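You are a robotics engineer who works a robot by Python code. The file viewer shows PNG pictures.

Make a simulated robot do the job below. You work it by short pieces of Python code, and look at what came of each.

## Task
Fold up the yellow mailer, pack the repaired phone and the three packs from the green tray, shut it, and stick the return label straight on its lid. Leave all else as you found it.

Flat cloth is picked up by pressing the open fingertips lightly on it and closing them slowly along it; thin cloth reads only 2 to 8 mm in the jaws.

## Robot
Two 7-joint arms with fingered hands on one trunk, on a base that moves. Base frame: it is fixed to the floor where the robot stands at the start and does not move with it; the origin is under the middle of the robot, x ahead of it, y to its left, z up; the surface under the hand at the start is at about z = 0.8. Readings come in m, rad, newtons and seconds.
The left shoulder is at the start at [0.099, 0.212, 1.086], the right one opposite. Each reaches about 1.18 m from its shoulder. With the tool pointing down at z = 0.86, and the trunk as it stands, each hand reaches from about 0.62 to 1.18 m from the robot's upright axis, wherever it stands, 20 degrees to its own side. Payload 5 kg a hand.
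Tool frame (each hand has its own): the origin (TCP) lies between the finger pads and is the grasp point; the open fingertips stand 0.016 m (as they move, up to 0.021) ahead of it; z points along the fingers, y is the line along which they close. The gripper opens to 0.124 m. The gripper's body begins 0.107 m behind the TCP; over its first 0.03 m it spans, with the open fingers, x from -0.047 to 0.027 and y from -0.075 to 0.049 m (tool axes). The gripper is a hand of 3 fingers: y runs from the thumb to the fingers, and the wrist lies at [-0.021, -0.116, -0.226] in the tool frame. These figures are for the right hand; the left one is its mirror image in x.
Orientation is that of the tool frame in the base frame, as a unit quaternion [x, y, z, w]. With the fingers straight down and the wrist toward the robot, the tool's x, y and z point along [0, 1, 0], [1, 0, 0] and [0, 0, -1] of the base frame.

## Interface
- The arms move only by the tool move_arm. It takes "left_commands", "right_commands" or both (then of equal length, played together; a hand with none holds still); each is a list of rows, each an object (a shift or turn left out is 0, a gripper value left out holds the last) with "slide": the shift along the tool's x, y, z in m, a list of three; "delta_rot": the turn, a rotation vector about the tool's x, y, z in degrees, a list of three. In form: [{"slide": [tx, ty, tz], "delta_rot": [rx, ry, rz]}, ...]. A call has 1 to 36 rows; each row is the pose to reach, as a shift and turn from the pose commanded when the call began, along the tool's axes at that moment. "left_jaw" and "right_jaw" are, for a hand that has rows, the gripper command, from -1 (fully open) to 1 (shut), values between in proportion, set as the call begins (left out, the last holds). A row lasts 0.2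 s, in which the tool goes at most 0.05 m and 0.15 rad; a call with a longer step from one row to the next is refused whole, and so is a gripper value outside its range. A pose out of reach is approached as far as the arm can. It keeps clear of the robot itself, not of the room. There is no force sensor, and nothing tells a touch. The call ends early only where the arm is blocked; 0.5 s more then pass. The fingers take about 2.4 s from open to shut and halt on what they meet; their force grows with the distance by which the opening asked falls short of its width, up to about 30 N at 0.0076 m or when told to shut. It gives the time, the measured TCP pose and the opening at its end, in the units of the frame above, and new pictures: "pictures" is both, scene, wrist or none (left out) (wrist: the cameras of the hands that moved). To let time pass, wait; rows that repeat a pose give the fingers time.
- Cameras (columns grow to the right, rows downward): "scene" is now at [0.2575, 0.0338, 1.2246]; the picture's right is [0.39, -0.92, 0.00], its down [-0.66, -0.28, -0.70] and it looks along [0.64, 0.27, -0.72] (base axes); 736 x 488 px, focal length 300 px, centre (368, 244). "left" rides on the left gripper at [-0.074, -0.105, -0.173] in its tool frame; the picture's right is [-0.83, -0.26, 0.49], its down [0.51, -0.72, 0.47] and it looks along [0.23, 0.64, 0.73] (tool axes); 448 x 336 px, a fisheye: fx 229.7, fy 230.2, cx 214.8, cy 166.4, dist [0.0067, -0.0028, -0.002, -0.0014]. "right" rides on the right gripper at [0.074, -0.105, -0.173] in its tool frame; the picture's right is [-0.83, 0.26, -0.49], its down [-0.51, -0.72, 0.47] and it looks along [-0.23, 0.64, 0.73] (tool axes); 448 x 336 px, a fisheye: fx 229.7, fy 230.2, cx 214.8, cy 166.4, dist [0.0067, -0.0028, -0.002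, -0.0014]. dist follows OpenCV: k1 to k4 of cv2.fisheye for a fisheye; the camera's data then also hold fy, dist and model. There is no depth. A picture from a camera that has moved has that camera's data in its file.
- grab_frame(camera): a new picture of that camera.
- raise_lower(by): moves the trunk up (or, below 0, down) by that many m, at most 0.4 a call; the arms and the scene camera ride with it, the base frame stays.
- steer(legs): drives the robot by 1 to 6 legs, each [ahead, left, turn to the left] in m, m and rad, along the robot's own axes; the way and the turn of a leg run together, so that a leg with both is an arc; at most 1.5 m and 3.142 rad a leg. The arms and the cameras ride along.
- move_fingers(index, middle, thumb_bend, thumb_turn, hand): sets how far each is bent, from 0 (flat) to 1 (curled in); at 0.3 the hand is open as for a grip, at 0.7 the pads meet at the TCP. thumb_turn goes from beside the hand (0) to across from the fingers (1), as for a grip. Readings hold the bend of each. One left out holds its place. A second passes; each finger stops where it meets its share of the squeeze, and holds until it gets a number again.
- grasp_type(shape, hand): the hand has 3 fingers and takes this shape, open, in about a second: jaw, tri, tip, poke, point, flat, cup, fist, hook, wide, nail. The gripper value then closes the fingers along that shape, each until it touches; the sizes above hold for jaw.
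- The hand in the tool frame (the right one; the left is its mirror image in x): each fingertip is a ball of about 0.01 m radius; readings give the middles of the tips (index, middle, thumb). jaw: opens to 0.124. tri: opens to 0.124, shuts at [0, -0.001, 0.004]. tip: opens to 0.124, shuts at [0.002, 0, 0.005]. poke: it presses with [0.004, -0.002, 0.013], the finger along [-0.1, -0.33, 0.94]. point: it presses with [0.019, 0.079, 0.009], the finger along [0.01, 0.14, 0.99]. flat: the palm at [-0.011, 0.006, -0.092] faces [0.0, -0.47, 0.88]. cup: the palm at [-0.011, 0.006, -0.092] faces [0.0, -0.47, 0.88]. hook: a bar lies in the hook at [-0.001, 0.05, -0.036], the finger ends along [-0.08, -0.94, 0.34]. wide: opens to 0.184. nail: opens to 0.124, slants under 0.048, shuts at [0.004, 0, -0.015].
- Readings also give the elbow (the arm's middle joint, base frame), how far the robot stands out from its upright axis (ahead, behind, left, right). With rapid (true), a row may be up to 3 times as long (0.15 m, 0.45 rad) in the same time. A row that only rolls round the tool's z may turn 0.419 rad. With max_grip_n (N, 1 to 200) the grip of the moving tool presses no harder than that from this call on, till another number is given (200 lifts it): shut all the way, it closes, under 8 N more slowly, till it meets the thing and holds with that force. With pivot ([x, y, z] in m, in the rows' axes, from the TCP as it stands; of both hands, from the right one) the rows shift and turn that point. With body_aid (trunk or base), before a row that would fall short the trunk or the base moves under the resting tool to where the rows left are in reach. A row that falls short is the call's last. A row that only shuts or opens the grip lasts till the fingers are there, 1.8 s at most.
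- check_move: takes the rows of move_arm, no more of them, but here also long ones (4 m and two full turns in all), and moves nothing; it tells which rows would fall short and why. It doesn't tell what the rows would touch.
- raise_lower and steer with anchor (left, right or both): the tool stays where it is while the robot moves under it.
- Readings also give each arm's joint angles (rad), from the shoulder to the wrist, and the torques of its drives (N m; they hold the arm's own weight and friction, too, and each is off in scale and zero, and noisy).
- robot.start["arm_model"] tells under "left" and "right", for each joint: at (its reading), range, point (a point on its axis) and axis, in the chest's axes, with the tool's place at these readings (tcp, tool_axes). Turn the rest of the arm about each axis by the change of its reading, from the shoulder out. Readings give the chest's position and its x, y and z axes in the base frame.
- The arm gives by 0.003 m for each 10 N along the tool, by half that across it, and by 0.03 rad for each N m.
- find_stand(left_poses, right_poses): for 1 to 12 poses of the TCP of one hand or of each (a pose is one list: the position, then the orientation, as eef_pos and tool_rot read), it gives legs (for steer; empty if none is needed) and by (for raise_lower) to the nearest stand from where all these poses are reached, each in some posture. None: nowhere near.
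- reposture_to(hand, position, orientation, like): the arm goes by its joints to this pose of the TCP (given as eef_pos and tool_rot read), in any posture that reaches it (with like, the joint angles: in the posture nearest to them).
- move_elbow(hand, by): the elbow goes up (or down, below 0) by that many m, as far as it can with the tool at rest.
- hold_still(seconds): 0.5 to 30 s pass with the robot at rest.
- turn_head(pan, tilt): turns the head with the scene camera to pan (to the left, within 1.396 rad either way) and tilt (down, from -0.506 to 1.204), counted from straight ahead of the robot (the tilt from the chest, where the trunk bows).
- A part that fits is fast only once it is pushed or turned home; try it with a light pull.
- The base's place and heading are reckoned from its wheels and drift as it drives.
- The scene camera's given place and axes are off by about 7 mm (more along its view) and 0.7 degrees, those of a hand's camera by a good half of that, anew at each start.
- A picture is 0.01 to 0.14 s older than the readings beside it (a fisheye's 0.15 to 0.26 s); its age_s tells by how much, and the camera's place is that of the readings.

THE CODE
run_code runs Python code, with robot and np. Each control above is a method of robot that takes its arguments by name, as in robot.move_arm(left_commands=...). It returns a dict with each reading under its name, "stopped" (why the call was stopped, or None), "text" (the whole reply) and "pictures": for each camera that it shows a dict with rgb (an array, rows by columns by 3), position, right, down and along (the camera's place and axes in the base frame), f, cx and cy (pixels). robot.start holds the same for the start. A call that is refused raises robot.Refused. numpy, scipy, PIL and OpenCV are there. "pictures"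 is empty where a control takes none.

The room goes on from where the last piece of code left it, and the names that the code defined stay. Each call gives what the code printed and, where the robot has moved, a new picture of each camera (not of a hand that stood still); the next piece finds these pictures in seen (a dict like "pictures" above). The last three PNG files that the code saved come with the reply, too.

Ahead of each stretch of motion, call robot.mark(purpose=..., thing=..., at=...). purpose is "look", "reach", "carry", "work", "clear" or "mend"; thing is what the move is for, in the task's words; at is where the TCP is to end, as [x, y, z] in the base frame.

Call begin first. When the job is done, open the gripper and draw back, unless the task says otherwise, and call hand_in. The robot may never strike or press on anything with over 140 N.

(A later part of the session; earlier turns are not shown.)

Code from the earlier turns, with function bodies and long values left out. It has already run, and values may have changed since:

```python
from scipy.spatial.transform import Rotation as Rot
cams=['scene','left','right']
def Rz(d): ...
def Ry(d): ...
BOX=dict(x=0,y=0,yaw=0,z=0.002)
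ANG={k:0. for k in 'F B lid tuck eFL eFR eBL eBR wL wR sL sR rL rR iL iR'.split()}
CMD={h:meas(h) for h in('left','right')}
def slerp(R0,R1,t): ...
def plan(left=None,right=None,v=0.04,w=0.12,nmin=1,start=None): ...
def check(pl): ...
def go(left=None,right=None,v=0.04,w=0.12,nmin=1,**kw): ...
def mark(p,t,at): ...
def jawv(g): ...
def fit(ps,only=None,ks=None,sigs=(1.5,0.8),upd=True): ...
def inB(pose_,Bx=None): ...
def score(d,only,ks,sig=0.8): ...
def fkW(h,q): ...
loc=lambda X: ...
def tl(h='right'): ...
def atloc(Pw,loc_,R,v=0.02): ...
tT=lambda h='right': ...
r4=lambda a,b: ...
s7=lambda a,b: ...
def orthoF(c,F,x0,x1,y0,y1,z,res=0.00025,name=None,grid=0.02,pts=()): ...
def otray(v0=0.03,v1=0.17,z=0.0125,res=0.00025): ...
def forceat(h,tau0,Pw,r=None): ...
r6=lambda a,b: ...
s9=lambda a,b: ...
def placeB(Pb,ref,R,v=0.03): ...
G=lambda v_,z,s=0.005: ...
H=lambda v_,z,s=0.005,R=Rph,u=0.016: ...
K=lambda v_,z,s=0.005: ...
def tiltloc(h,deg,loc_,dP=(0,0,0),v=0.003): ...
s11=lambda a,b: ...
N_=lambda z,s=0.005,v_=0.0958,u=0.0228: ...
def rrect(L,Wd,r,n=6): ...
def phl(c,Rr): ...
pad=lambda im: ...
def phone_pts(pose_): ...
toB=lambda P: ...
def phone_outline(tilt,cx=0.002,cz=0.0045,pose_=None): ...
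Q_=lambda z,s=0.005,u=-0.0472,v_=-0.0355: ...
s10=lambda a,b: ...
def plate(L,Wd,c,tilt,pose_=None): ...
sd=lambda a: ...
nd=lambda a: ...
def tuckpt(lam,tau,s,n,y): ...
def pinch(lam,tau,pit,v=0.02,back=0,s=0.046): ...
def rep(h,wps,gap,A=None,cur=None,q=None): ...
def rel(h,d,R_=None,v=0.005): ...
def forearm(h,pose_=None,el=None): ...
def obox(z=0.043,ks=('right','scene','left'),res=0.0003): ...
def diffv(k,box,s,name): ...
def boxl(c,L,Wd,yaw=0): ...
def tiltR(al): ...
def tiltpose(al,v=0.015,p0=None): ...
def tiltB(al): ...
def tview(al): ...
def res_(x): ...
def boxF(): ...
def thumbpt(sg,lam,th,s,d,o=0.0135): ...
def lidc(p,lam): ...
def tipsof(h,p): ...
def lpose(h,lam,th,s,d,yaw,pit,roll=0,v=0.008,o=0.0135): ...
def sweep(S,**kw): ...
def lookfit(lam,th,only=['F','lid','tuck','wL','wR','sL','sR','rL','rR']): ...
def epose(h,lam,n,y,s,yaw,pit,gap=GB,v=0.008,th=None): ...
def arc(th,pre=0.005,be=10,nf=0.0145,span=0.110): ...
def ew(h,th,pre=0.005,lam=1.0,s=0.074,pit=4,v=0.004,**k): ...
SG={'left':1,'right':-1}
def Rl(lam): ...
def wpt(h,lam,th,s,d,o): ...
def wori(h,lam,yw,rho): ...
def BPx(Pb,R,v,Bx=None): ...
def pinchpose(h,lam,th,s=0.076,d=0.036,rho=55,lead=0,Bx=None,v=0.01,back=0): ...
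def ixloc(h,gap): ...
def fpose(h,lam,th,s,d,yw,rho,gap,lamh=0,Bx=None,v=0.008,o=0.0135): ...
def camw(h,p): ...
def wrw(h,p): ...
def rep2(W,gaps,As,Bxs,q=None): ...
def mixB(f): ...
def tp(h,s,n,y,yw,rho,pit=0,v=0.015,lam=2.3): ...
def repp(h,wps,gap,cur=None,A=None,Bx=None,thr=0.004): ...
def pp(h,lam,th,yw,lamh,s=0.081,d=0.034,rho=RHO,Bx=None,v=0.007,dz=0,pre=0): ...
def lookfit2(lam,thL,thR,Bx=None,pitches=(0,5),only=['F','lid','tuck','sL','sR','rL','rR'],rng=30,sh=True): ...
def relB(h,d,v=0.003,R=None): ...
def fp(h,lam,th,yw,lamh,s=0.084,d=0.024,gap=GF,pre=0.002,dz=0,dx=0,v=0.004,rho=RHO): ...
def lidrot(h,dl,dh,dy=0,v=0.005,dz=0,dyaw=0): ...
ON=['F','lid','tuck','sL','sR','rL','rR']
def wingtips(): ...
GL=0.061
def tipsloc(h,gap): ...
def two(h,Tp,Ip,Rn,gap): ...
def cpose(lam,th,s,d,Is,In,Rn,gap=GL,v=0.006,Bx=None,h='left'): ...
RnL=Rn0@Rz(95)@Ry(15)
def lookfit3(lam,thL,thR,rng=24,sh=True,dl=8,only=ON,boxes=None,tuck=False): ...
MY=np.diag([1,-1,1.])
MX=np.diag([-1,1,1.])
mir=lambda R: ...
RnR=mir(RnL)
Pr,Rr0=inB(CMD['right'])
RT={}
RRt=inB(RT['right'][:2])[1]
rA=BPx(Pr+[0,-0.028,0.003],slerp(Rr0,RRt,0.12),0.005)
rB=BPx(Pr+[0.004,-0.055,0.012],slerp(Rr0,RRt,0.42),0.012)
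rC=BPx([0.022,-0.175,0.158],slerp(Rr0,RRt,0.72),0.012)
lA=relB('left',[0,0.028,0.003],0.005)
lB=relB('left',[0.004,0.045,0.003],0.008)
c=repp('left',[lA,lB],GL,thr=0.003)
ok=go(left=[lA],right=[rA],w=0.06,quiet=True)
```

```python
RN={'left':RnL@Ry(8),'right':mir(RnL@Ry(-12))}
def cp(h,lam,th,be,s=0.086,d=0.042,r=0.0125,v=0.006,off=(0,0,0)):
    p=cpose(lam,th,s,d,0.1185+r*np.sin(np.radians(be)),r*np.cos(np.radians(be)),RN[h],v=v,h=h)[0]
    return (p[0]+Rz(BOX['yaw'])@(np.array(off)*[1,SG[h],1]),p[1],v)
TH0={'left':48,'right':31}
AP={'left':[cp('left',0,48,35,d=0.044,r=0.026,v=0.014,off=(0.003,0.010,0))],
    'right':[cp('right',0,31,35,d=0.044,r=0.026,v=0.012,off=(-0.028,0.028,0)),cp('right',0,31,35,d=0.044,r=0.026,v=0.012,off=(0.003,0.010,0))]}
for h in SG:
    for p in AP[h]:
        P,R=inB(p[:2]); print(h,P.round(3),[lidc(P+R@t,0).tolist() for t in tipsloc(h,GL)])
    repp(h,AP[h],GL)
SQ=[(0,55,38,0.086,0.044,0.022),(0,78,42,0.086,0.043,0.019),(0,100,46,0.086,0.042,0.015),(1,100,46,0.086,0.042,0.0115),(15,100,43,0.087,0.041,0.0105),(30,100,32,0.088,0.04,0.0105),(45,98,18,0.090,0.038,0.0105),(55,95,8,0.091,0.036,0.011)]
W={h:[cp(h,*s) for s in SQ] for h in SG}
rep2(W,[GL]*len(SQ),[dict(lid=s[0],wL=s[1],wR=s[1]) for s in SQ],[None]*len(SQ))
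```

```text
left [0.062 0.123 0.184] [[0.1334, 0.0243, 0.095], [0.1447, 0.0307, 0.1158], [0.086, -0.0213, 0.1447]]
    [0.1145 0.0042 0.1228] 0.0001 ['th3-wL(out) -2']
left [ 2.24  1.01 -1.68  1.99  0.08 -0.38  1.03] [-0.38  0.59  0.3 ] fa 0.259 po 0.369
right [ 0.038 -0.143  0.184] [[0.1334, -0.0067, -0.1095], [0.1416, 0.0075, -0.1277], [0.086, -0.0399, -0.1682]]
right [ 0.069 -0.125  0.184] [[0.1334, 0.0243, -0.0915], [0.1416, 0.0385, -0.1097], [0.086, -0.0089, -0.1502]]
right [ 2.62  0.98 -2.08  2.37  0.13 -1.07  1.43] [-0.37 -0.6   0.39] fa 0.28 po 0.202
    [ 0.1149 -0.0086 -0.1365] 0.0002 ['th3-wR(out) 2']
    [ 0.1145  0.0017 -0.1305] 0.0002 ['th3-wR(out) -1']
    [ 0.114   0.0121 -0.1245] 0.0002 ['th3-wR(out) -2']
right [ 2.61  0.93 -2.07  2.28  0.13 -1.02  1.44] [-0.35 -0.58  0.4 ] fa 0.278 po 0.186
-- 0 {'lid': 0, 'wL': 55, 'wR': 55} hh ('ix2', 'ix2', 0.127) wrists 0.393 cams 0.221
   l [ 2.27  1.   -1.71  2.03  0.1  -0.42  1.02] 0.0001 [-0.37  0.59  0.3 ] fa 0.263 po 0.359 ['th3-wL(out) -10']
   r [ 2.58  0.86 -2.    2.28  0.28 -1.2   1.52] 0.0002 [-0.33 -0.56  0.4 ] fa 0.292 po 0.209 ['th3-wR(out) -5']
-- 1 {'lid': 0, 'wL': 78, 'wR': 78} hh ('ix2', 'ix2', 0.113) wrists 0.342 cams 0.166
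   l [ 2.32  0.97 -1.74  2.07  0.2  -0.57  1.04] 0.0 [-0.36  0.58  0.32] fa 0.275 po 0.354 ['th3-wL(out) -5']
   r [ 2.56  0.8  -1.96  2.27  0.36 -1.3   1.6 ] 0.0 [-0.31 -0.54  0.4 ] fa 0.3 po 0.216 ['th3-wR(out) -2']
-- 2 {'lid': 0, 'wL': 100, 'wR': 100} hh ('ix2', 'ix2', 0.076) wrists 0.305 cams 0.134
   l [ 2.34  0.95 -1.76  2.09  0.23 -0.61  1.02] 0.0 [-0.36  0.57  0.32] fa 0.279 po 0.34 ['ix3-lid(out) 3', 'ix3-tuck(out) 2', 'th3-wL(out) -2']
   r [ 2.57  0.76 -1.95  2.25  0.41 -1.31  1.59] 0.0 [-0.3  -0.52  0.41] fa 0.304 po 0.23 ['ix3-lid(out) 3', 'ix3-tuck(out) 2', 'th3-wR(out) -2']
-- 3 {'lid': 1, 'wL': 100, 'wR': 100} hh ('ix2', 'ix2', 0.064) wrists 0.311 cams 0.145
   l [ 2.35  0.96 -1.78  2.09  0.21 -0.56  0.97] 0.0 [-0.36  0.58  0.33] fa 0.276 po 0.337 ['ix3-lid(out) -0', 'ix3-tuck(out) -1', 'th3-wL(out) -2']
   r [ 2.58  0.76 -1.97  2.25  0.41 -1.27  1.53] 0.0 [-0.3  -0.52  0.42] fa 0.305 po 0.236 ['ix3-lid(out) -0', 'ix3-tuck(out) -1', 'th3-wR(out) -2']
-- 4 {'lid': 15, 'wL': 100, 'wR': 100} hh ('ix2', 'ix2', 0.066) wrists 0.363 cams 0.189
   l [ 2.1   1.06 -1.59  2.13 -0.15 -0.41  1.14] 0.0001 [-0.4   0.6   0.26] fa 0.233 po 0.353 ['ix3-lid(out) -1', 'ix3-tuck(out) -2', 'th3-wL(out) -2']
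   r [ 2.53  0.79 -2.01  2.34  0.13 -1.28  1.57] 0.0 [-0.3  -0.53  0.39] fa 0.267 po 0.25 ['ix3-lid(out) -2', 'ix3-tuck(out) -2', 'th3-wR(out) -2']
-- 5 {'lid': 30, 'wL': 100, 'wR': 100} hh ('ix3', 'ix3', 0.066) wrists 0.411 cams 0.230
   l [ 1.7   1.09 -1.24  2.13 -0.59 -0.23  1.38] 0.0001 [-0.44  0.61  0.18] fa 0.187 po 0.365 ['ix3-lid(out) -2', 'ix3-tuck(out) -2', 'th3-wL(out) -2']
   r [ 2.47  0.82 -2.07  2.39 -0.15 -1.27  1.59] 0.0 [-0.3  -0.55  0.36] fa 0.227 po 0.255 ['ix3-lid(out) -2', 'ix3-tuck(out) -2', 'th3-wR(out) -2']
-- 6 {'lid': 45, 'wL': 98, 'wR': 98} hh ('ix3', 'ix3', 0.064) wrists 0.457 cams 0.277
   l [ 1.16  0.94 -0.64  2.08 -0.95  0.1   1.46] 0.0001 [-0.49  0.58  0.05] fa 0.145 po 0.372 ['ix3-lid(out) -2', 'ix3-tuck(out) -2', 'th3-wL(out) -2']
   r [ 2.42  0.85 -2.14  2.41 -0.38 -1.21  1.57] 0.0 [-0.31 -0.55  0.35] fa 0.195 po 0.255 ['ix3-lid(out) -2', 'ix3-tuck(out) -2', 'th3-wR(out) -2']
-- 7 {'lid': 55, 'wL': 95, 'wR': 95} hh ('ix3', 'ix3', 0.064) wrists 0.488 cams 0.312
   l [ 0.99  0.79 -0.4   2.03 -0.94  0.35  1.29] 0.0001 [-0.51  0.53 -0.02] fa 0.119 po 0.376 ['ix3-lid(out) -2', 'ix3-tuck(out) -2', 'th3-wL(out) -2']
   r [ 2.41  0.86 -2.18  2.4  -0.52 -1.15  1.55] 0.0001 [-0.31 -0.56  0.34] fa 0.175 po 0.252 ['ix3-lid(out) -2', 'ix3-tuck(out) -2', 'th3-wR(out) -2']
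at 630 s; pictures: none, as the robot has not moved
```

```python
S1={'left':[cp('left',0,48,35,d=0.044,r=0.026,v=0.014,off=(0.003,0.016,0))],
    'right':[cp('right',0,31,35,d=0.044,r=0.026,v=0.012,off=(-0.028,0.028,0)),cp('right',0,31,35,d=0.044,r=0.026,v=0.012,off=(0.003,0.013,0))]}
mark('work','mailer wings',cp('right',0,100,46)[0])
ok=go(left=S1['left'],right=S1['right'],w=0.12,rj=jawv(GL),quiet=True)
S2={'left':[cp('left',0,62,38,0.086,0.044,0.023,v=0.007),cp('left',0,82,42,0.086,0.043,0.020),cp('left',0,100,46,0.086,0.042,0.0165)],
    'right':[cp('right',0,40,36,0.086,0.044,0.025,v=0.007),cp('right',0,60,38,0.086,0.044,0.023,v=0.007),cp('right',0,82,42,0.086,0.043,0.020),cp('right',0,100,46,0.086,0.042,0.0165)]}
if ok: go(left=S2['left'],right=S2['right'],w=0.08)
lookfit3(0,99,99,dl=4,boxes={'scene':(230,90,460,280),'left':(100,60,448,336),'right':(0,60,348,336)})
```

```text
left tcp [0.0751 0.0811 0.1827] err mm [ 0.4 -0.5  0. ] rot err deg [-0.   0.1  0.2] gap 0.0613 bend [0.5, 0.5, 0.5, 1.0]
   tips [[0.0932, 0.0481, 0.1994], [0.1055, 0.0664, 0.2084], [0.0566, 0.1076, 0.1556]] q [ 2.31  0.95 -1.73  2.09  0.23 -0.64  1.04] tau [27.78, -2.68, 22.32, 0.99, -1.02, 0.65, 0.65] elbow [-0.35  0.58  0.32]
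right tcp [ 0.0201 -0.0752  0.1818] err mm [ 1.3  0.2 -0.2] rot err deg [-0.2 -0.1 -0.2] gap 0.061 bend [0.5, 0.5, 0.52, 1.0]
   tips [[0.0545, -0.0611, 0.1995], [0.0564, -0.0843, 0.2034], [-0.0114, -0.0833, 0.1549]] q [ 2.52  0.77 -1.9   2.26  0.38 -1.35  1.59] tau [35.7, -3.34, 17.72, -1.98, -1.79, 0.21, 0.22] elbow [-0.29 -0.52  0.4 ]
(528.0, {'x': 0.0021, 'y': 0.0189, 'yaw': -20.1579})
{'x': 0.0025, 'y': 0.0189, 'yaw': -19.7489, 'lid': 3.1317}
wL 99 [(75, 69), (78, 69), (81, 67), (84, 71), (87, 75), (90, 80), (93, 91), (96, 110), (99, 120), (102, 107), (105, 97), (108, 75), (111, 67), (114, 63), (117, 61), (120, 63), (123, 59)]
wR 99 [(75, 77), (78, 75), (81, 75), (84, 72), (87, 74), (90, 82), (93, 75), (96, 90), (99, 93), (102, 78), (105, 66), (108, 60), (111, 59), (114, 60), (117, 62), (120, 62), (123, 62)]
left [[0.1291, -0.0132, 0.0404], [0.1379, -0.0222, 0.0202], [0.0879, 0.0358, -0.0115]] [[0.0755, 0.0581, 0.1994], [0.0809, 0.0795, 0.2084], [0.0209, 0.1018, 0.1556]]
right [[0.1292, -0.0136, 0.0409], [0.1327, -0.0266, 0.0215], [0.0871, 0.0355, -0.0106]] [[0.076, -0.0577, 0.1995], [0.0856, -0.0789, 0.2034], [0.0214, -0.1009, 0.1549]]
left lidc [[0.129, 0.0206, 0.0581], [0.1377, 0.0265, 0.0795], [0.0882, -0.0363, 0.1018]]
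right lidc [[0.129, 0.0211, -0.0577], [0.1324, 0.0309, -0.0789], [0.0875, -0.0359, -0.1009]]
at 634 s; pictures: scene, right, left, a.png, b.png, c.png
```

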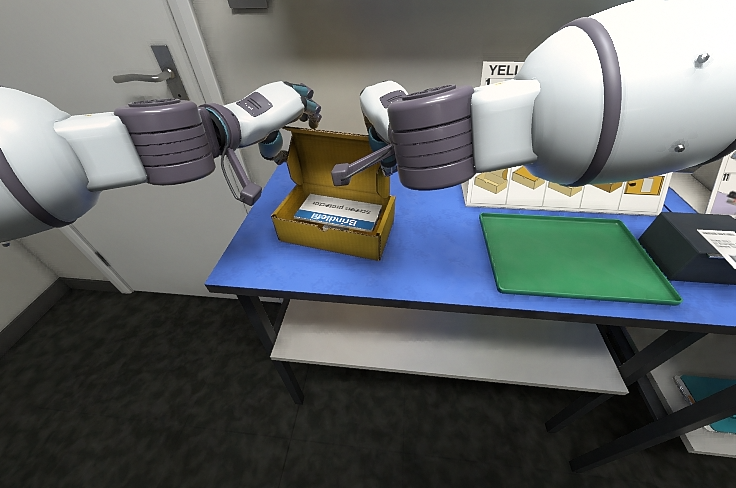

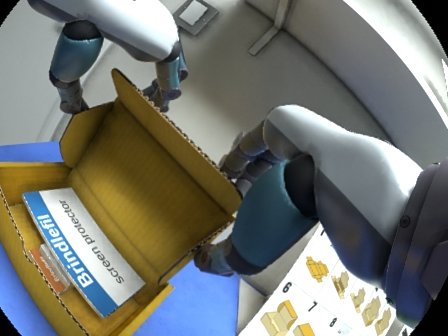

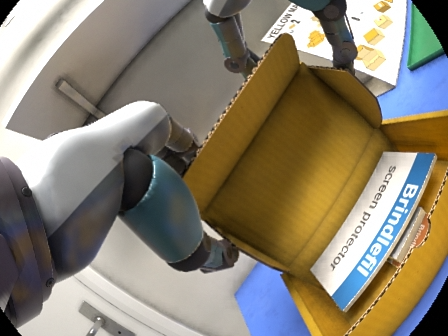

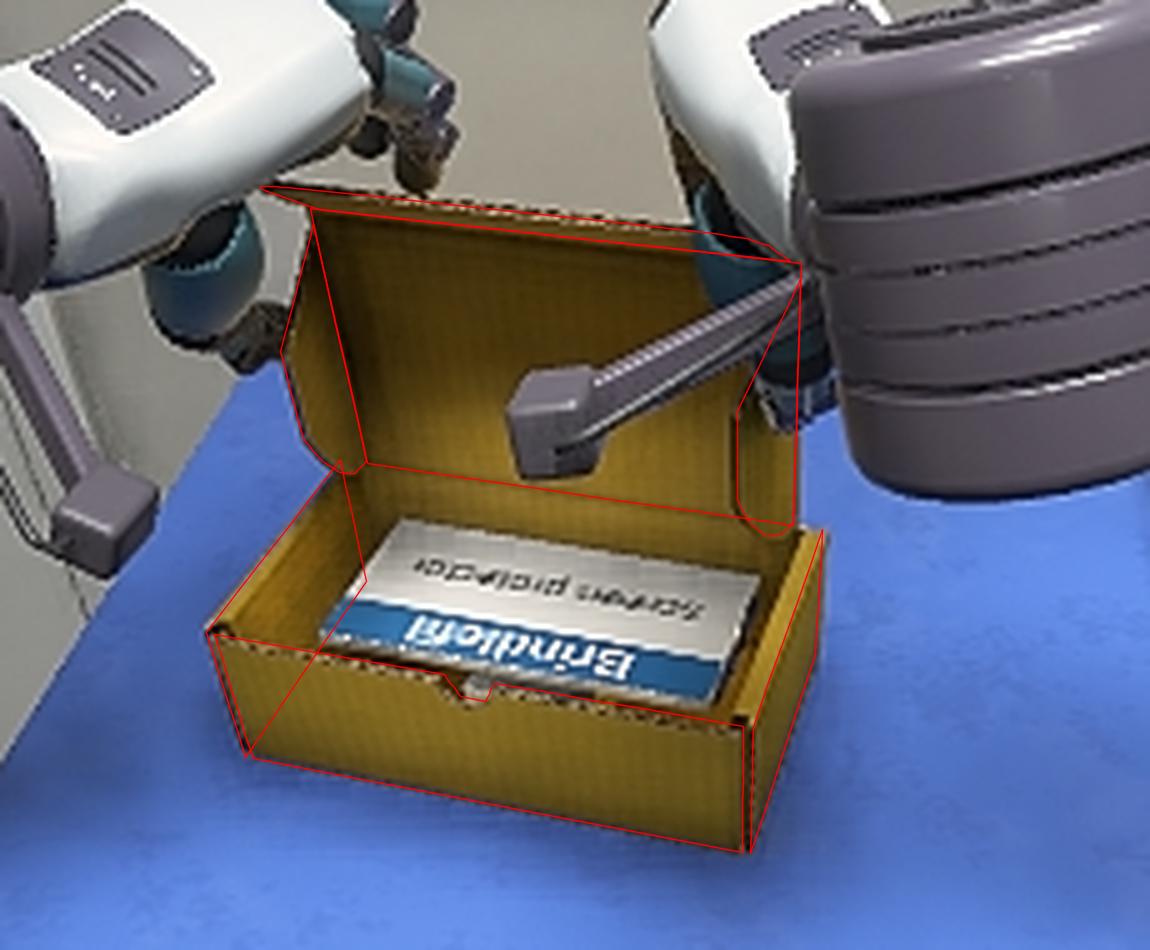

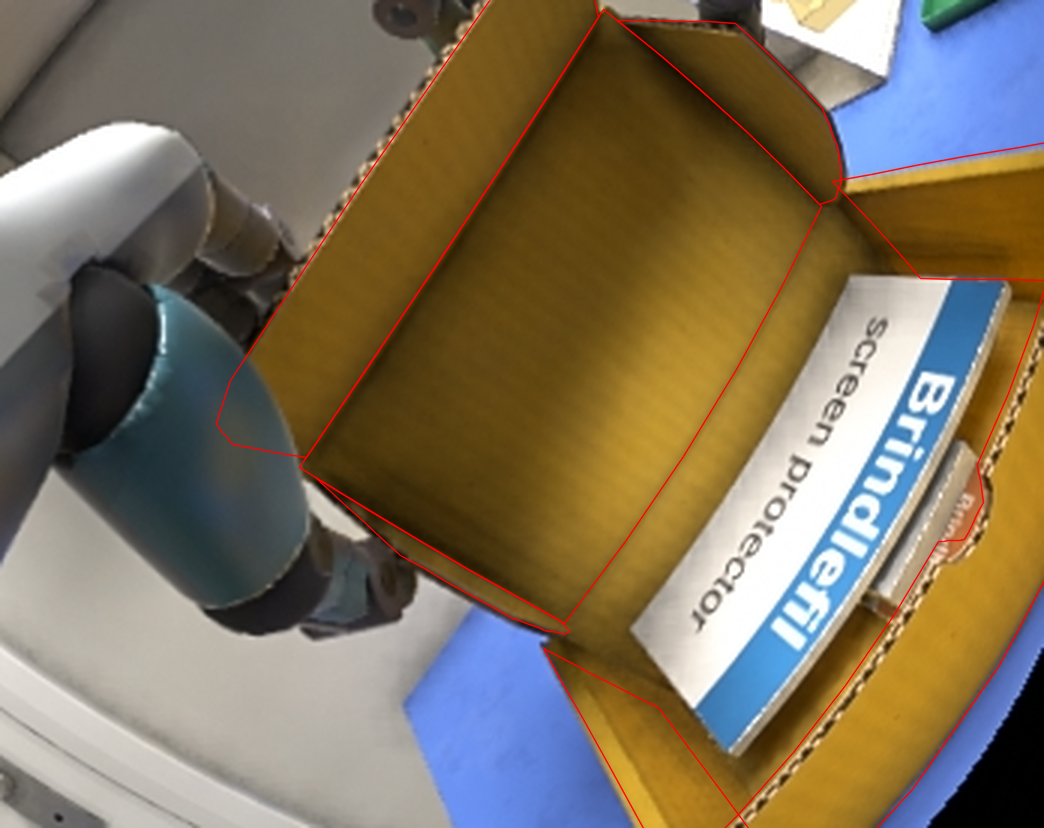

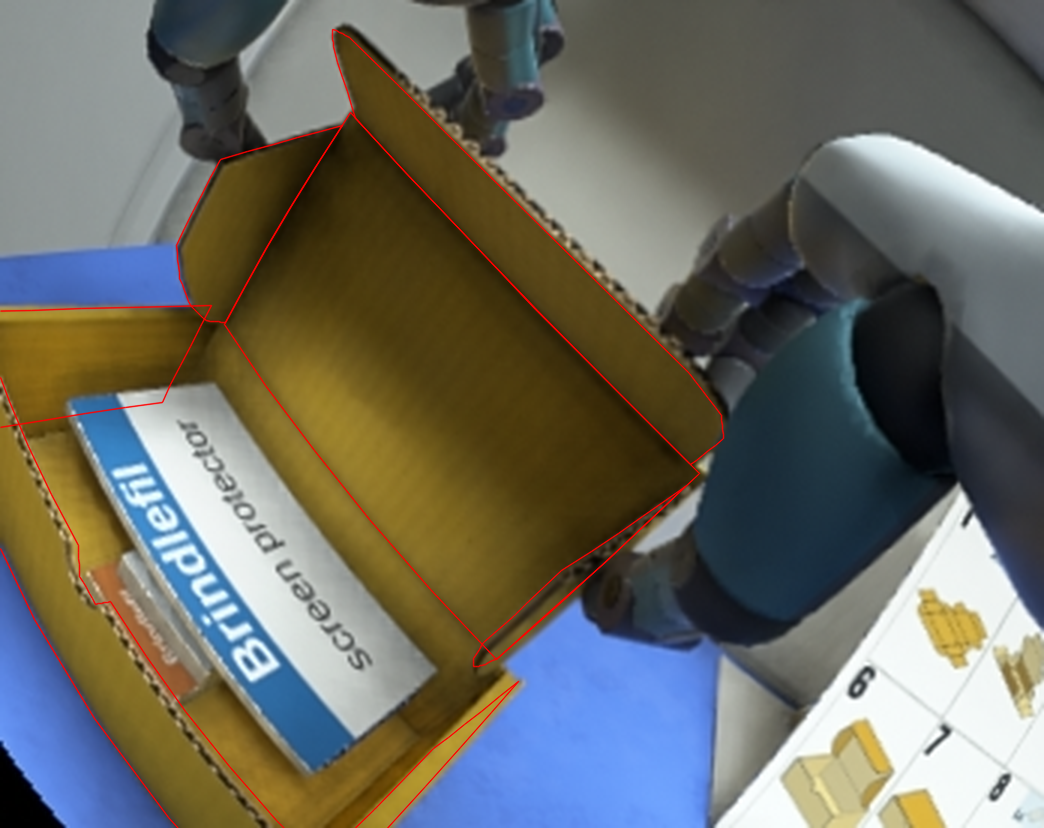

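```python
def cp2(h,lam,th,be,s,d,r,v=0.005,ry=0):
    Rn=RN[h]@Ry(ry) if h=='left' else RN[h]
    p=cpose(lam,th,s,d,0.1185+r*np.sin(np.radians(be)),r*np.cos(np.radians(be)),Rn,v=v,h=h)[0]; return p
SQ1=[(5,100,48,0.087,0.040,0.0115,0.004,0),(11,100,46,0.087,0.040,0.0103,0.005,1),(19,100,41,0.087,0.040,0.0100,0.005,3),(27,100,35,0.088,0.040,0.0098,0.005,5)]
G={h:[cp2(h,*s) for s in SQ1] for h in SG}
mark('work','mailer lid',G['right'][-1][0])
go(left=G['left'],right=G['right'],w=0.06)
lookfit3(26,99,99,dl=8,boxes={'scene':(230,90,460,280),'left':(100,60,448,336),'right':(0,60,348,336)})
```

```text
left tcp [0.0262 0.0917 0.1621] err mm [ 1.3 -0.8  1.3] rot err deg [-0.   0.1  0. ] gap 0.0619 bend [0.5, 0.5, 0.51, 1.0]
   tips [[0.0308, 0.058, 0.1853], [0.0427, 0.0735, 0.1966], [0.0244, 0.1185, 0.1292]] q [ 1.8   1.09 -1.35  2.17 -0.56 -0.38  1.3 ] tau [23.07, 8.38, 18.77, 7.43, -0.05, -0.22, 0.5] elbow [-0.42  0.62  0.2 ]
right tcp [-0.0258 -0.0541  0.162 ] err mm [-0.5 -0.2  1.3] rot err deg [ 0.4  0.2 -0.2] gap 0.0616 bend [0.5, 0.5, 0.5, 1.0]
   tips [[-0.0018, -0.0291, 0.1853], [0.0047, -0.0511, 0.1925], [-0.0461, -0.0715, 0.13]] q [ 2.46  0.83 -2.01  2.39 -0.08 -1.25  1.54] tau [31.35, -2.16, 15.03, 0.18, -1.39, -0.23, 0.02] elbow [-0.31 -0.55  0.36]
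(607.5, {'x': -0.0005, 'y': 0.0204, 'yaw': -20.1042})
{'x': 0.0001, 'y': 0.0204, 'yaw': -19.8167, 'lid': 26.1441}
wL 102 [(75, 50), (78, 51), (81, 50), (84, 52), (87, 52), (90, 57), (93, 74), (96, 74), (99, 82), (102, 87), (105, 69), (108, 55), (111, 46), (114, 43), (117, 40), (120, 42), (123, 40)]
wR 78 [(75, 57), (78, 81), (81, 72), (84, 65), (87, 64), (90, 69), (93, 81), (96, 80), (99, 71), (102, 58), (105, 53), (108, 49), (111, 48), (114, 47), (117, 47), (120, 49), (123, 48)]
left [[0.1243, 0.0022, 0.0508], [0.132, -0.0117, 0.0349], [0.0852, 0.0379, -0.0127]] [[0.0161, 0.0458, 0.1853], [0.0221, 0.0643, 0.1966], [-0.0104, 0.1005, 0.1292]]
right [[0.1248, -0.0175, 0.0462], [0.1254, -0.0286, 0.0249], [0.0868, 0.0414, 0.0025]] [[0.015, -0.0472, 0.1853], [0.0286, -0.0657, 0.1925], [-0.0123, -0.1022, 0.13]]
left lidc [[0.1242, 0.0098, 0.0458], [0.1317, 0.0202, 0.0643], [0.0855, -0.0387, 0.1005]]
right lidc [[0.1247, 0.0088, -0.0472], [0.1251, 0.0242, -0.0657], [0.087, -0.04, -0.1022]]
at 638 s; pictures: scene, right, left, a.png, b.png, c.png
```

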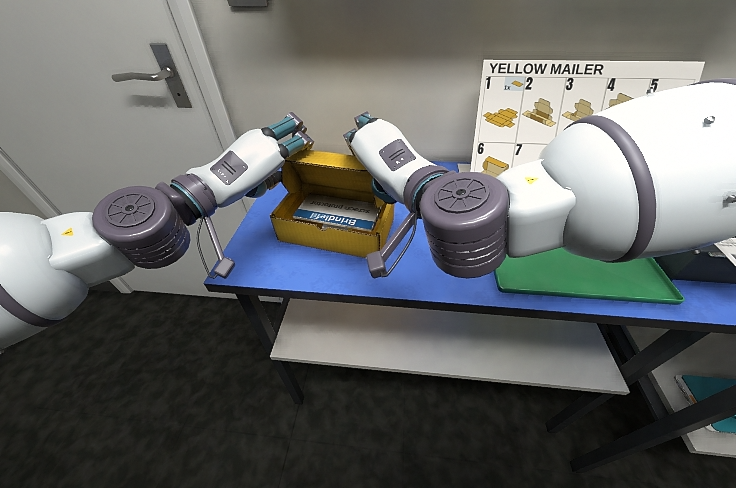

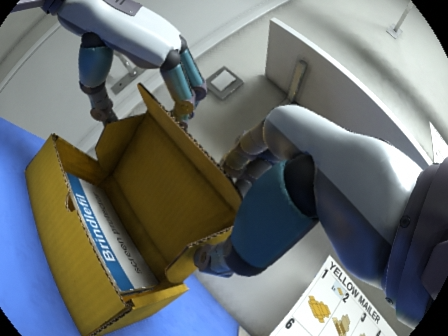

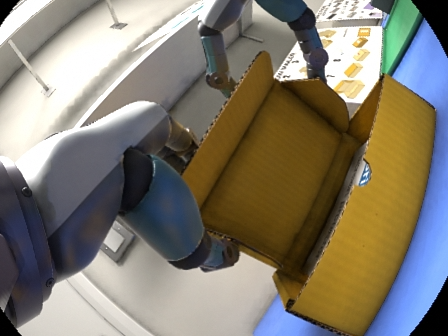

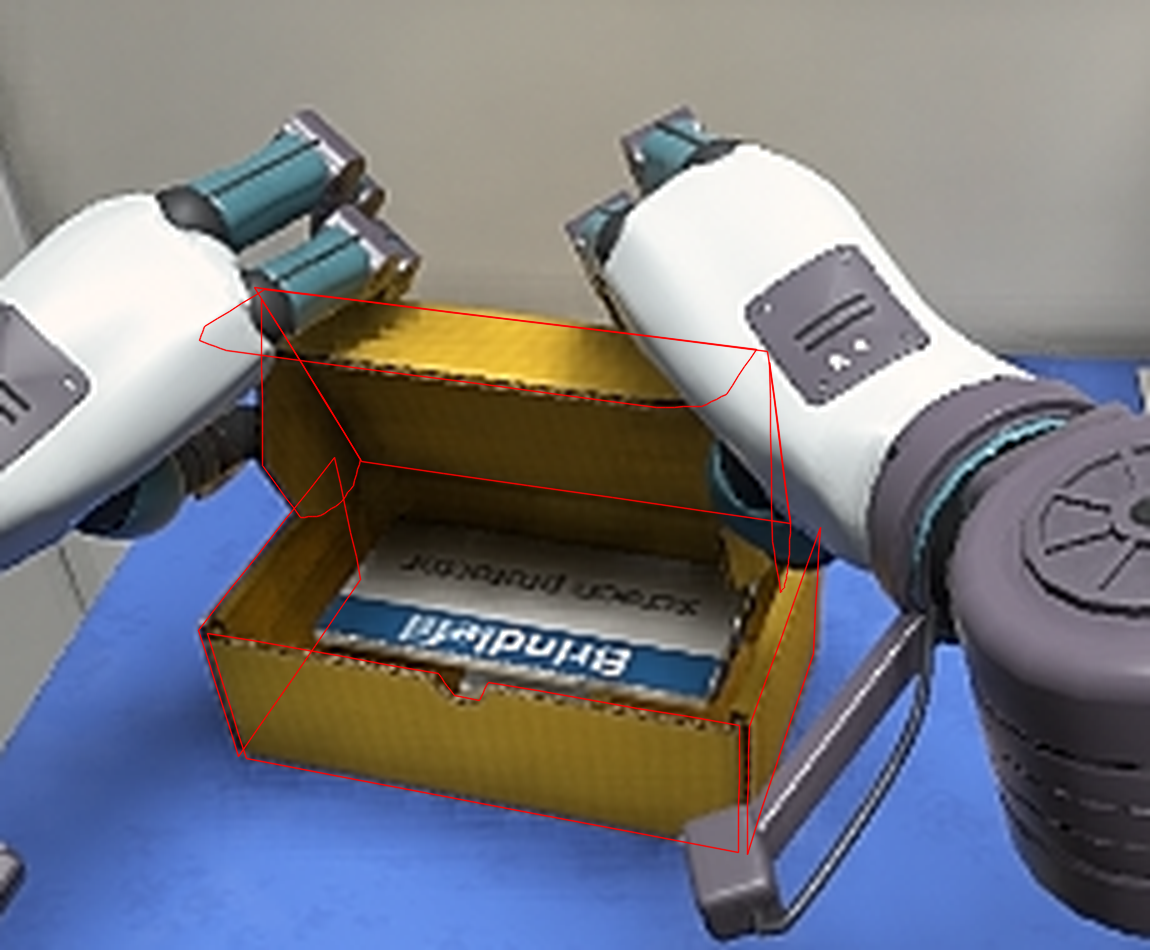

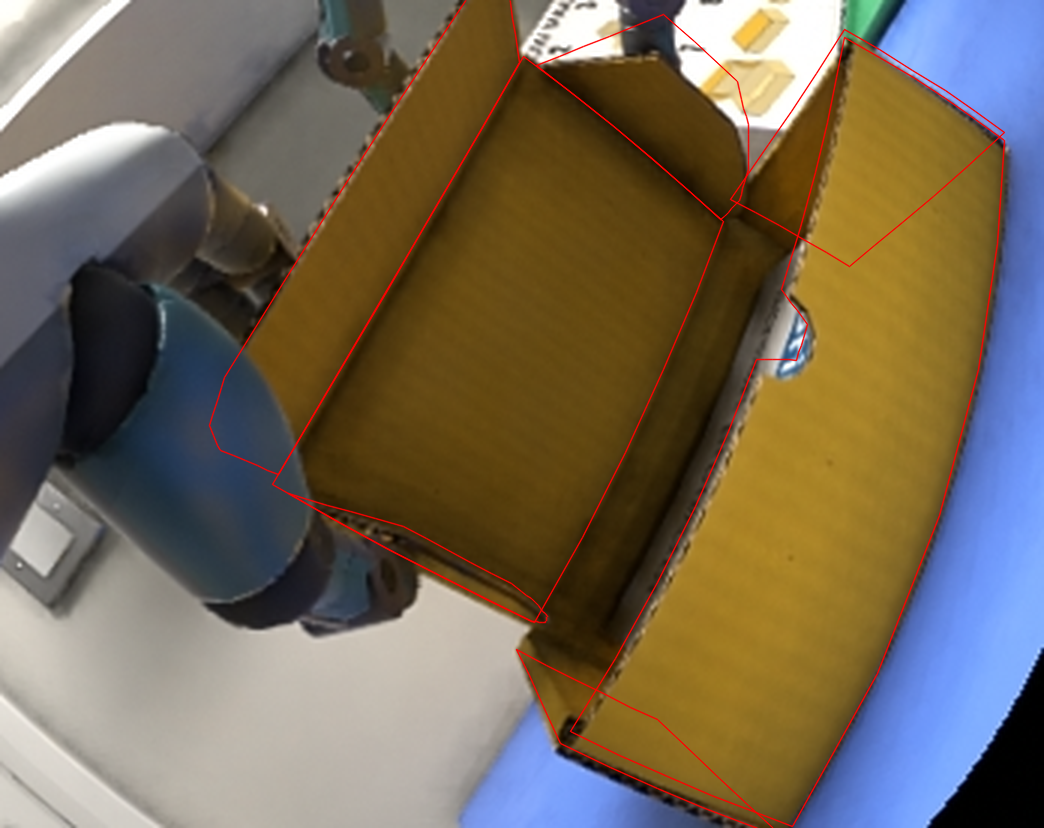

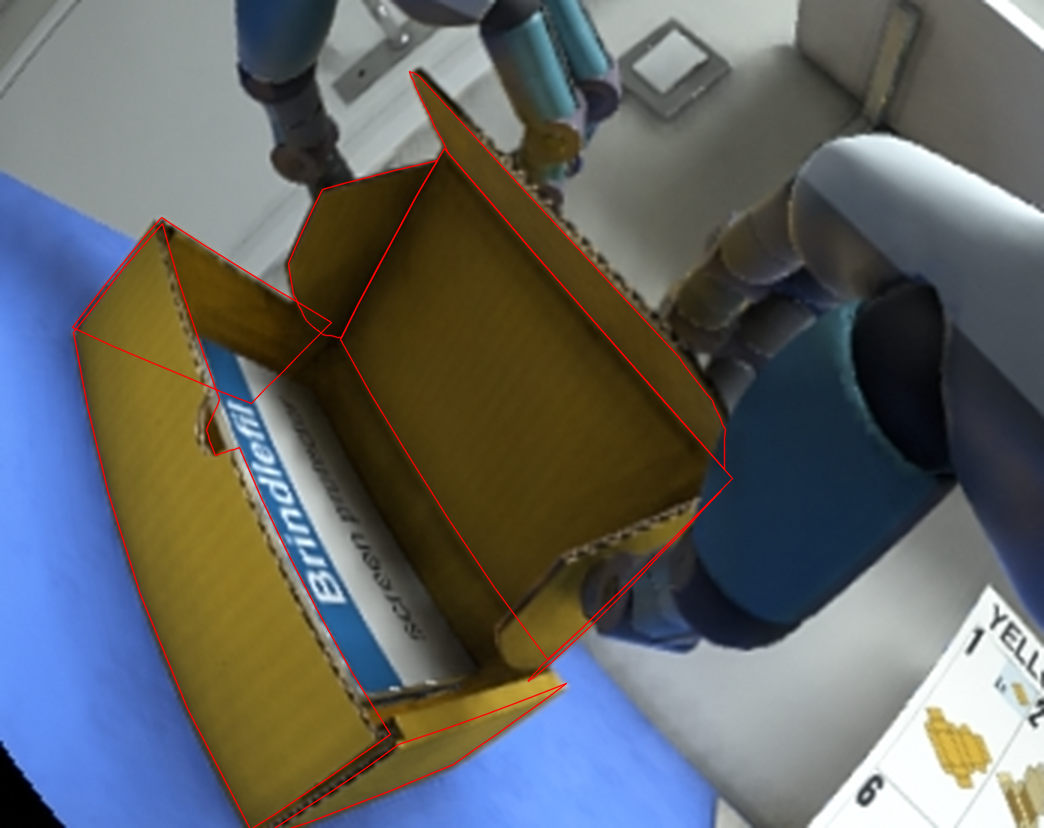

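```python
BOX.update(x=0.0003,y=0.0204,yaw=-19.9); ANG.update(wL=100,wR=99)
SQ2=[(35,99,29,0.089,0.039,0.0098,0.005,6),(44,98,21,0.091,0.037,0.0098,0.005,6),(54,96,12,0.093,0.034,0.0100,0.005,6)]
G={h:[cp2(h,*s) for s in SQ2] for h in SG}
rep2(G,[GL]*3,[dict(lid=s[0],wL=s[1],wR=s[1]) for s in SQ2],[None]*3)
for h in SG: print(h,'cam',camw(h,G[h][-1]).round(3),toB(camw(h,G[h][-1])),'wrist',wrw(h,G[h][-1]).round(3),'now cam',camw(h,CMD[h]).round(3))
check(plan(G['left'],G['right']))
```

```text
-- 0 {'lid': 35, 'wL': 99, 'wR': 99} hh ('ix2', 'ix3', 0.062) wrists 0.414 cams 0.240
   l [ 1.56  1.09 -1.14  2.16 -0.89 -0.28  1.5 ] 0.0001 [-0.45  0.61  0.15] fa 0.166 po 0.369 ['ix3-lid(out) -3', 'ix3-tuck(out) -3', 'th3-wL(out) -2']
   r [ 2.43  0.84 -2.05  2.41 -0.22 -1.24  1.53] 0.0 [-0.31 -0.55  0.35] fa 0.219 po 0.258 ['ix3-lid(out) -3', 'ix3-tuck(out) -3', 'th3-wR(out) -2']
-- 1 {'lid': 44, 'wL': 98, 'wR': 98} hh ('ix3', 'ix3', 0.058) wrists 0.442 cams 0.270
   l [ 1.18  0.98 -0.71  2.13 -1.39 -0.04  1.82] 0.0002 [-0.49  0.59  0.06] fa 0.144 po 0.373 ['ix3-lid(out) -3', 'ix3-tuck(out) -3', 'th3-wL(out) -2']
   r [ 2.42  0.86 -2.09  2.42 -0.33 -1.19  1.51] 0.0 [-0.31 -0.56  0.34] fa 0.204 po 0.259 ['ix3-lid(out) -3', 'ix3-tuck(out) -3', 'th3-wR(out) -2']
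-- 2 {'lid': 54, 'wL': 96, 'wR': 96} hh ('ix3', 'ix3', 0.055) wrists 0.472 cams 0.305
   l [ 0.91  0.69 -0.29  2.08 -1.2   0.37  1.4 ] 0.0 [-0.52  0.5  -0.06] fa 0.122 po 0.375 ['ix3-lid(out) -3', 'ix3-tuck(out) -3', 'th3-wL(out) -2']
   r [ 2.41  0.87 -2.14  2.42 -0.43 -1.12  1.47] 0.0 [-0.32 -0.56  0.34] fa 0.189 po 0.257 ['ix3-lid(out) -3', 'ix3-tuck(out) -3', 'th3-wR(out) -2']
left cam [-0.171  0.212  0.039] [-0.2266  0.1218  0.039 ] wrist [-0.17   0.299  0.106] now cam [-0.174  0.162  0.115]
right cam [-0.269 -0.07   0.104] [-0.2223 -0.1761  0.1042] wrist [-0.28  -0.156  0.171] now cam [-0.24  -0.036  0.172]
every row is in reach
left fingertips at the last pose, as now bent (base frame): [[0.608, 0.59, 0.948], [0.613, 0.606, 0.963], [0.601, 0.652, 0.895]]
right fingertips at the last pose, as now bent (base frame): [[0.612, 0.506, 0.949], [0.628, 0.493, 0.961], [0.612, 0.443, 0.896]]
at 638 s; pictures: scene
```

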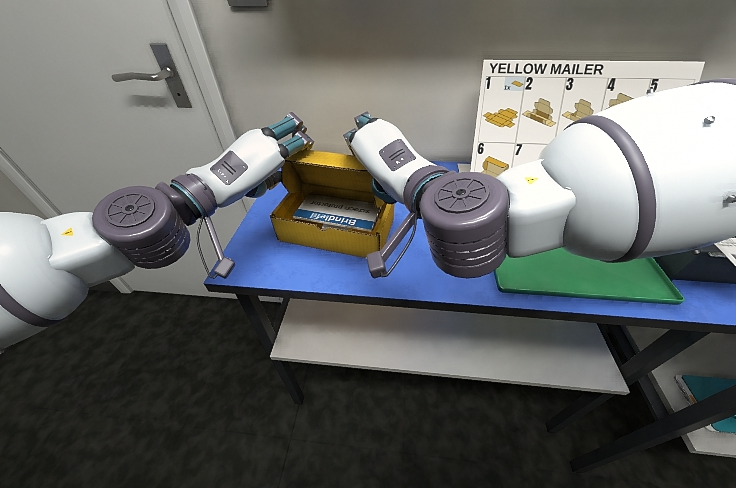

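```python
def cp3(h,lam,th,Is,In,s,d,v=0.005,ry=0):
    Rn=RN[h]@Ry(ry) if h=='left' else RN[h]
    return cpose(lam,th,s,d,Is,In,Rn,v=v,h=h)[0]
for ryl in(6,14):
    SQ2=[(35,99,0.1222,0.0092,0.089,0.039,0.005,ryl),(44,98,0.115,0.0100,0.091,0.037,0.005,ryl),(54,96,0.106,0.0102,0.093,0.034,0.005,ryl)]
    G={h:[cp3(h,*s) for s in SQ2] for h in SG}
    rep2(G,[GL]*3,[dict(lid=s[0],wL=s[1],wR=s[1]) for s in SQ2],[None]*3)
    for h in SG: print(h,'cam',camw(h,G[h][-1]).round(3),'wrist',wrw(h,G[h][-1]).round(3),inB(G[h][-1][:2])[1].T.round(2).tolist())
```

```text
-- 0 {'lid': 35, 'wL': 99, 'wR': 99} hh ('ix2', 'ix3', 0.062) wrists 0.410 cams 0.237
   l [ 1.6   1.1  -1.18  2.16 -0.84 -0.3   1.47] 0.0002 [-0.45  0.61  0.16] fa 0.168 po 0.369 ['ix3-lid(out) -3', 'ix3-tuck(out) -3', 'th3-wL(out) -2']
   r [ 2.43  0.84 -2.05  2.41 -0.19 -1.24  1.53] 0.0 [-0.31 -0.55  0.35] fa 0.222 po 0.258 ['ix3-lid(out) -3', 'ix3-tuck(out) -3', 'th3-wR(out) -2']
-- 1 {'lid': 44, 'wL': 98, 'wR': 98} hh ('ix3', 'ix3', 0.051) wrists 0.421 cams 0.257
   l [ 1.54  1.1  -1.12  2.16 -0.96 -0.21  1.49] 0.0001 [-0.46  0.62  0.15] fa 0.162 po 0.367 ['ix3-lid(out) -3', 'ix3-tuck(out) -1', 'th3-wL(out) -2']
   r [ 2.46  0.83 -2.08  2.42 -0.17 -1.2   1.47] 0.0 [-0.31 -0.55  0.36] fa 0.221 po 0.259 ['ix3-lid(out) -3', 'ix3-tuck(out) -1', 'th3-wR(out) -2']
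-- 2 {'lid': 54, 'wL': 96, 'wR': 96} hh ('ix3', 'ix3', 0.041) wrists 0.423 cams 0.274
   l [ 1.54  1.12 -1.14  2.15 -1.01 -0.15  1.46] 0.0 [-0.46  0.62  0.15] fa 0.159 po 0.363 ['ix3-lid(out) -3', 'ix3-tuck(out) 0', 'th3-wL(out) -2']
   r [ 2.49  0.81 -2.11  2.41 -0.11 -1.16  1.4 ] 0.0 [-0.3  -0.54  0.37] fa 0.222 po 0.257 ['ix3-lid(out) -3', 'ix3-tuck(out) 3', 'th3-wR(out) -2']
left cam [-0.182  0.202  0.064] wrist [-0.182  0.278  0.143] [[0.27, 0.65, 0.71], [0.21, -0.76, 0.62], [0.94, -0.02, -0.34]]
right cam [-0.264 -0.05   0.134] wrist [-0.273 -0.131  0.207] [[-0.64, 0.6, -0.48], [0.25, 0.76, 0.6], [0.72, 0.27, -0.64]]
-- 0 {'lid': 35, 'wL': 99, 'wR': 99} hh ('ix2', 'ix3', 0.059) wrists 0.392 cams 0.227
   l [ 1.57  1.08 -1.2   2.19 -0.93 -0.45  1.42] 0.0001 [-0.45  0.61  0.15] fa 0.155 po 0.369 ['ix3-lid(out) -3', 'ix3-tuck(out) -3', 'th3-wL(out) -2']
   r [ 2.43  0.84 -2.05  2.41 -0.19 -1.24  1.53] 0.0 [-0.31 -0.55  0.35] fa 0.222 po 0.258 ['ix3-lid(out) -3', 'ix3-tuck(out) -3', 'th3-wR(out) -2']
-- 1 {'lid': 44, 'wL': 98, 'wR': 98} hh ('ix2', 'ix3', 0.049) wrists 0.405 cams 0.248
   l [ 1.53  1.09 -1.18  2.18 -1.07 -0.38  1.47] 0.0001 [-0.46  0.61  0.14] fa 0.148 po 0.367 ['ix3-lid(out) -3', 'ix3-tuck(out) -2', 'th3-wL(out) -2']
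   r [ 2.46  0.83 -2.08  2.42 -0.17 -1.2   1.47] 0.0 [-0.31 -0.55  0.36] fa 0.221 po 0.259 ['ix3-lid(out) -3', 'ix3-tuck(out) -1', 'th3-wR(out) -2']
-- 2 {'lid': 54, 'wL': 96, 'wR': 96} hh ('ix2', 'ix3', 0.04) wrists 0.412 cams 0.267
   l [ 1.52  1.11 -1.18  2.17 -1.15 -0.31  1.47] 0.0001 [-0.46  0.62  0.14] fa 0.144 po 0.363 ['ix3-lid(out) -3', 'ix3-tuck(out) -1', 'th3-wL(out) -2']
   r [ 2.49  0.81 -2.11  2.41 -0.11 -1.16  1.4 ] 0.0 [-0.3  -0.54  0.37] fa 0.222 po 0.257 ['ix3-lid(out) -3', 'ix3-tuck(out) 3', 'th3-wR(out) -2']
left cam [-0.182  0.187  0.042] wrist [-0.197  0.264  0.119] [[0.14, 0.65, 0.75], [0.19, -0.76, 0.62], [0.97, 0.06, -0.23]]
right cam [-0.264 -0.05   0.134] wrist [-0.273 -0.131  0.207] [[-0.64, 0.6, -0.48], [0.25, 0.76, 0.6], [0.72, 0.27, -0.64]]
at 638 s; pictures: none, as the robot has not moved
```

```python
SQ2=[(35,99,0.1222,0.0092,0.089,0.039,0.005,7),(44,98,0.116,0.0098,0.091,0.037,0.005,8),(54,96,0.108,0.0100,0.093,0.034,0.005,8)]
G={h:[cp3(h,*s) for s in SQ2] for h in SG}
mark('work','mailer lid',G['right'][-1][0])
go(left=G['left'],right=G['right'],w=0.06)
lookfit3(53,96,96,dl=8,rng=12,boxes={'scene':(230,100,460,290),'left':(100,60,448,336),'right':(0,60,348,336)})
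```

```text
left tcp [-0.0022  0.0982  0.1231] err mm [ 0.3 -1.6  0.1] rot err deg [-0.2  0.1  0.3] gap 0.0614 bend [0.5, 0.5, 0.53, 1.0]
   tips [[-0.0051, 0.0615, 0.141], [0.0056, 0.0737, 0.1568], [0.0048, 0.1275, 0.0963]] q [ 1.47  1.1  -1.08  2.15 -1.16 -0.17  1.56] tau [19.4, 15.53, 17.88, 9.2, -0.08, -0.79, 0.6] elbow [-0.47  0.62  0.13]
right tcp [-0.0514 -0.0395  0.1238] err mm [-1.   1.   0.4] rot err deg [ 0.   0.1 -0. ] gap 0.0613 bend [0.5, 0.5, 0.5, 1.0]
   tips [[-0.0315, -0.007, 0.1402], [-0.0228, -0.0258, 0.1531], [-0.0678, -0.0659, 0.096]] q [ 2.49  0.82 -2.12  2.42 -0.14 -1.16  1.4 ] tau [33.0, -3.67, 15.72, 1.24, -1.65, -0.18, 0.17] elbow [-0.3  -0.54  0.37]
(514.1, {'x': -0.0001, 'y': 0.0191, 'yaw': -20.4936})
{'x': -0.0002, 'y': 0.0198, 'yaw': -20.056, 'lid': 54.5532}
wL 84 [(84, 65), (87, 60), (90, 61), (93, 61), (96, 62), (99, 59), (102, 58), (105, 55), (108, 51)]
wR 96 [(84, 47), (87, 51), (90, 57), (93, 57), (96, 61), (99, 57), (102, 55), (105, 52), (108, 49)]
left [[0.1078, -0.016, 0.0571], [0.1123, -0.0306, 0.0404], [0.0923, 0.0346, -0.0033]] [[-0.0189, 0.0375, 0.141], [-0.013, 0.0526, 0.1568], [-0.0322, 0.1029, 0.0963]]
right [[0.1084, -0.0022, 0.0606], [0.1041, -0.0227, 0.048], [0.0936, 0.0344, -0.0113]] [[-0.0202, -0.0359, 0.1402], [-0.0055, -0.0506, 0.1531], [-0.0341, -0.1037, 0.096]]
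left lidc [[0.1074, 0.0113, 0.0375], [0.1117, 0.0276, 0.0526], [0.0923, -0.0328, 0.1029]]
right lidc [[0.108, 0.0099, -0.0359], [0.1035, 0.029, -0.0506], [0.0937, -0.0341, -0.1037]]
at 640 s; pictures: scene, right, left, a.png, b.png, c.png
```

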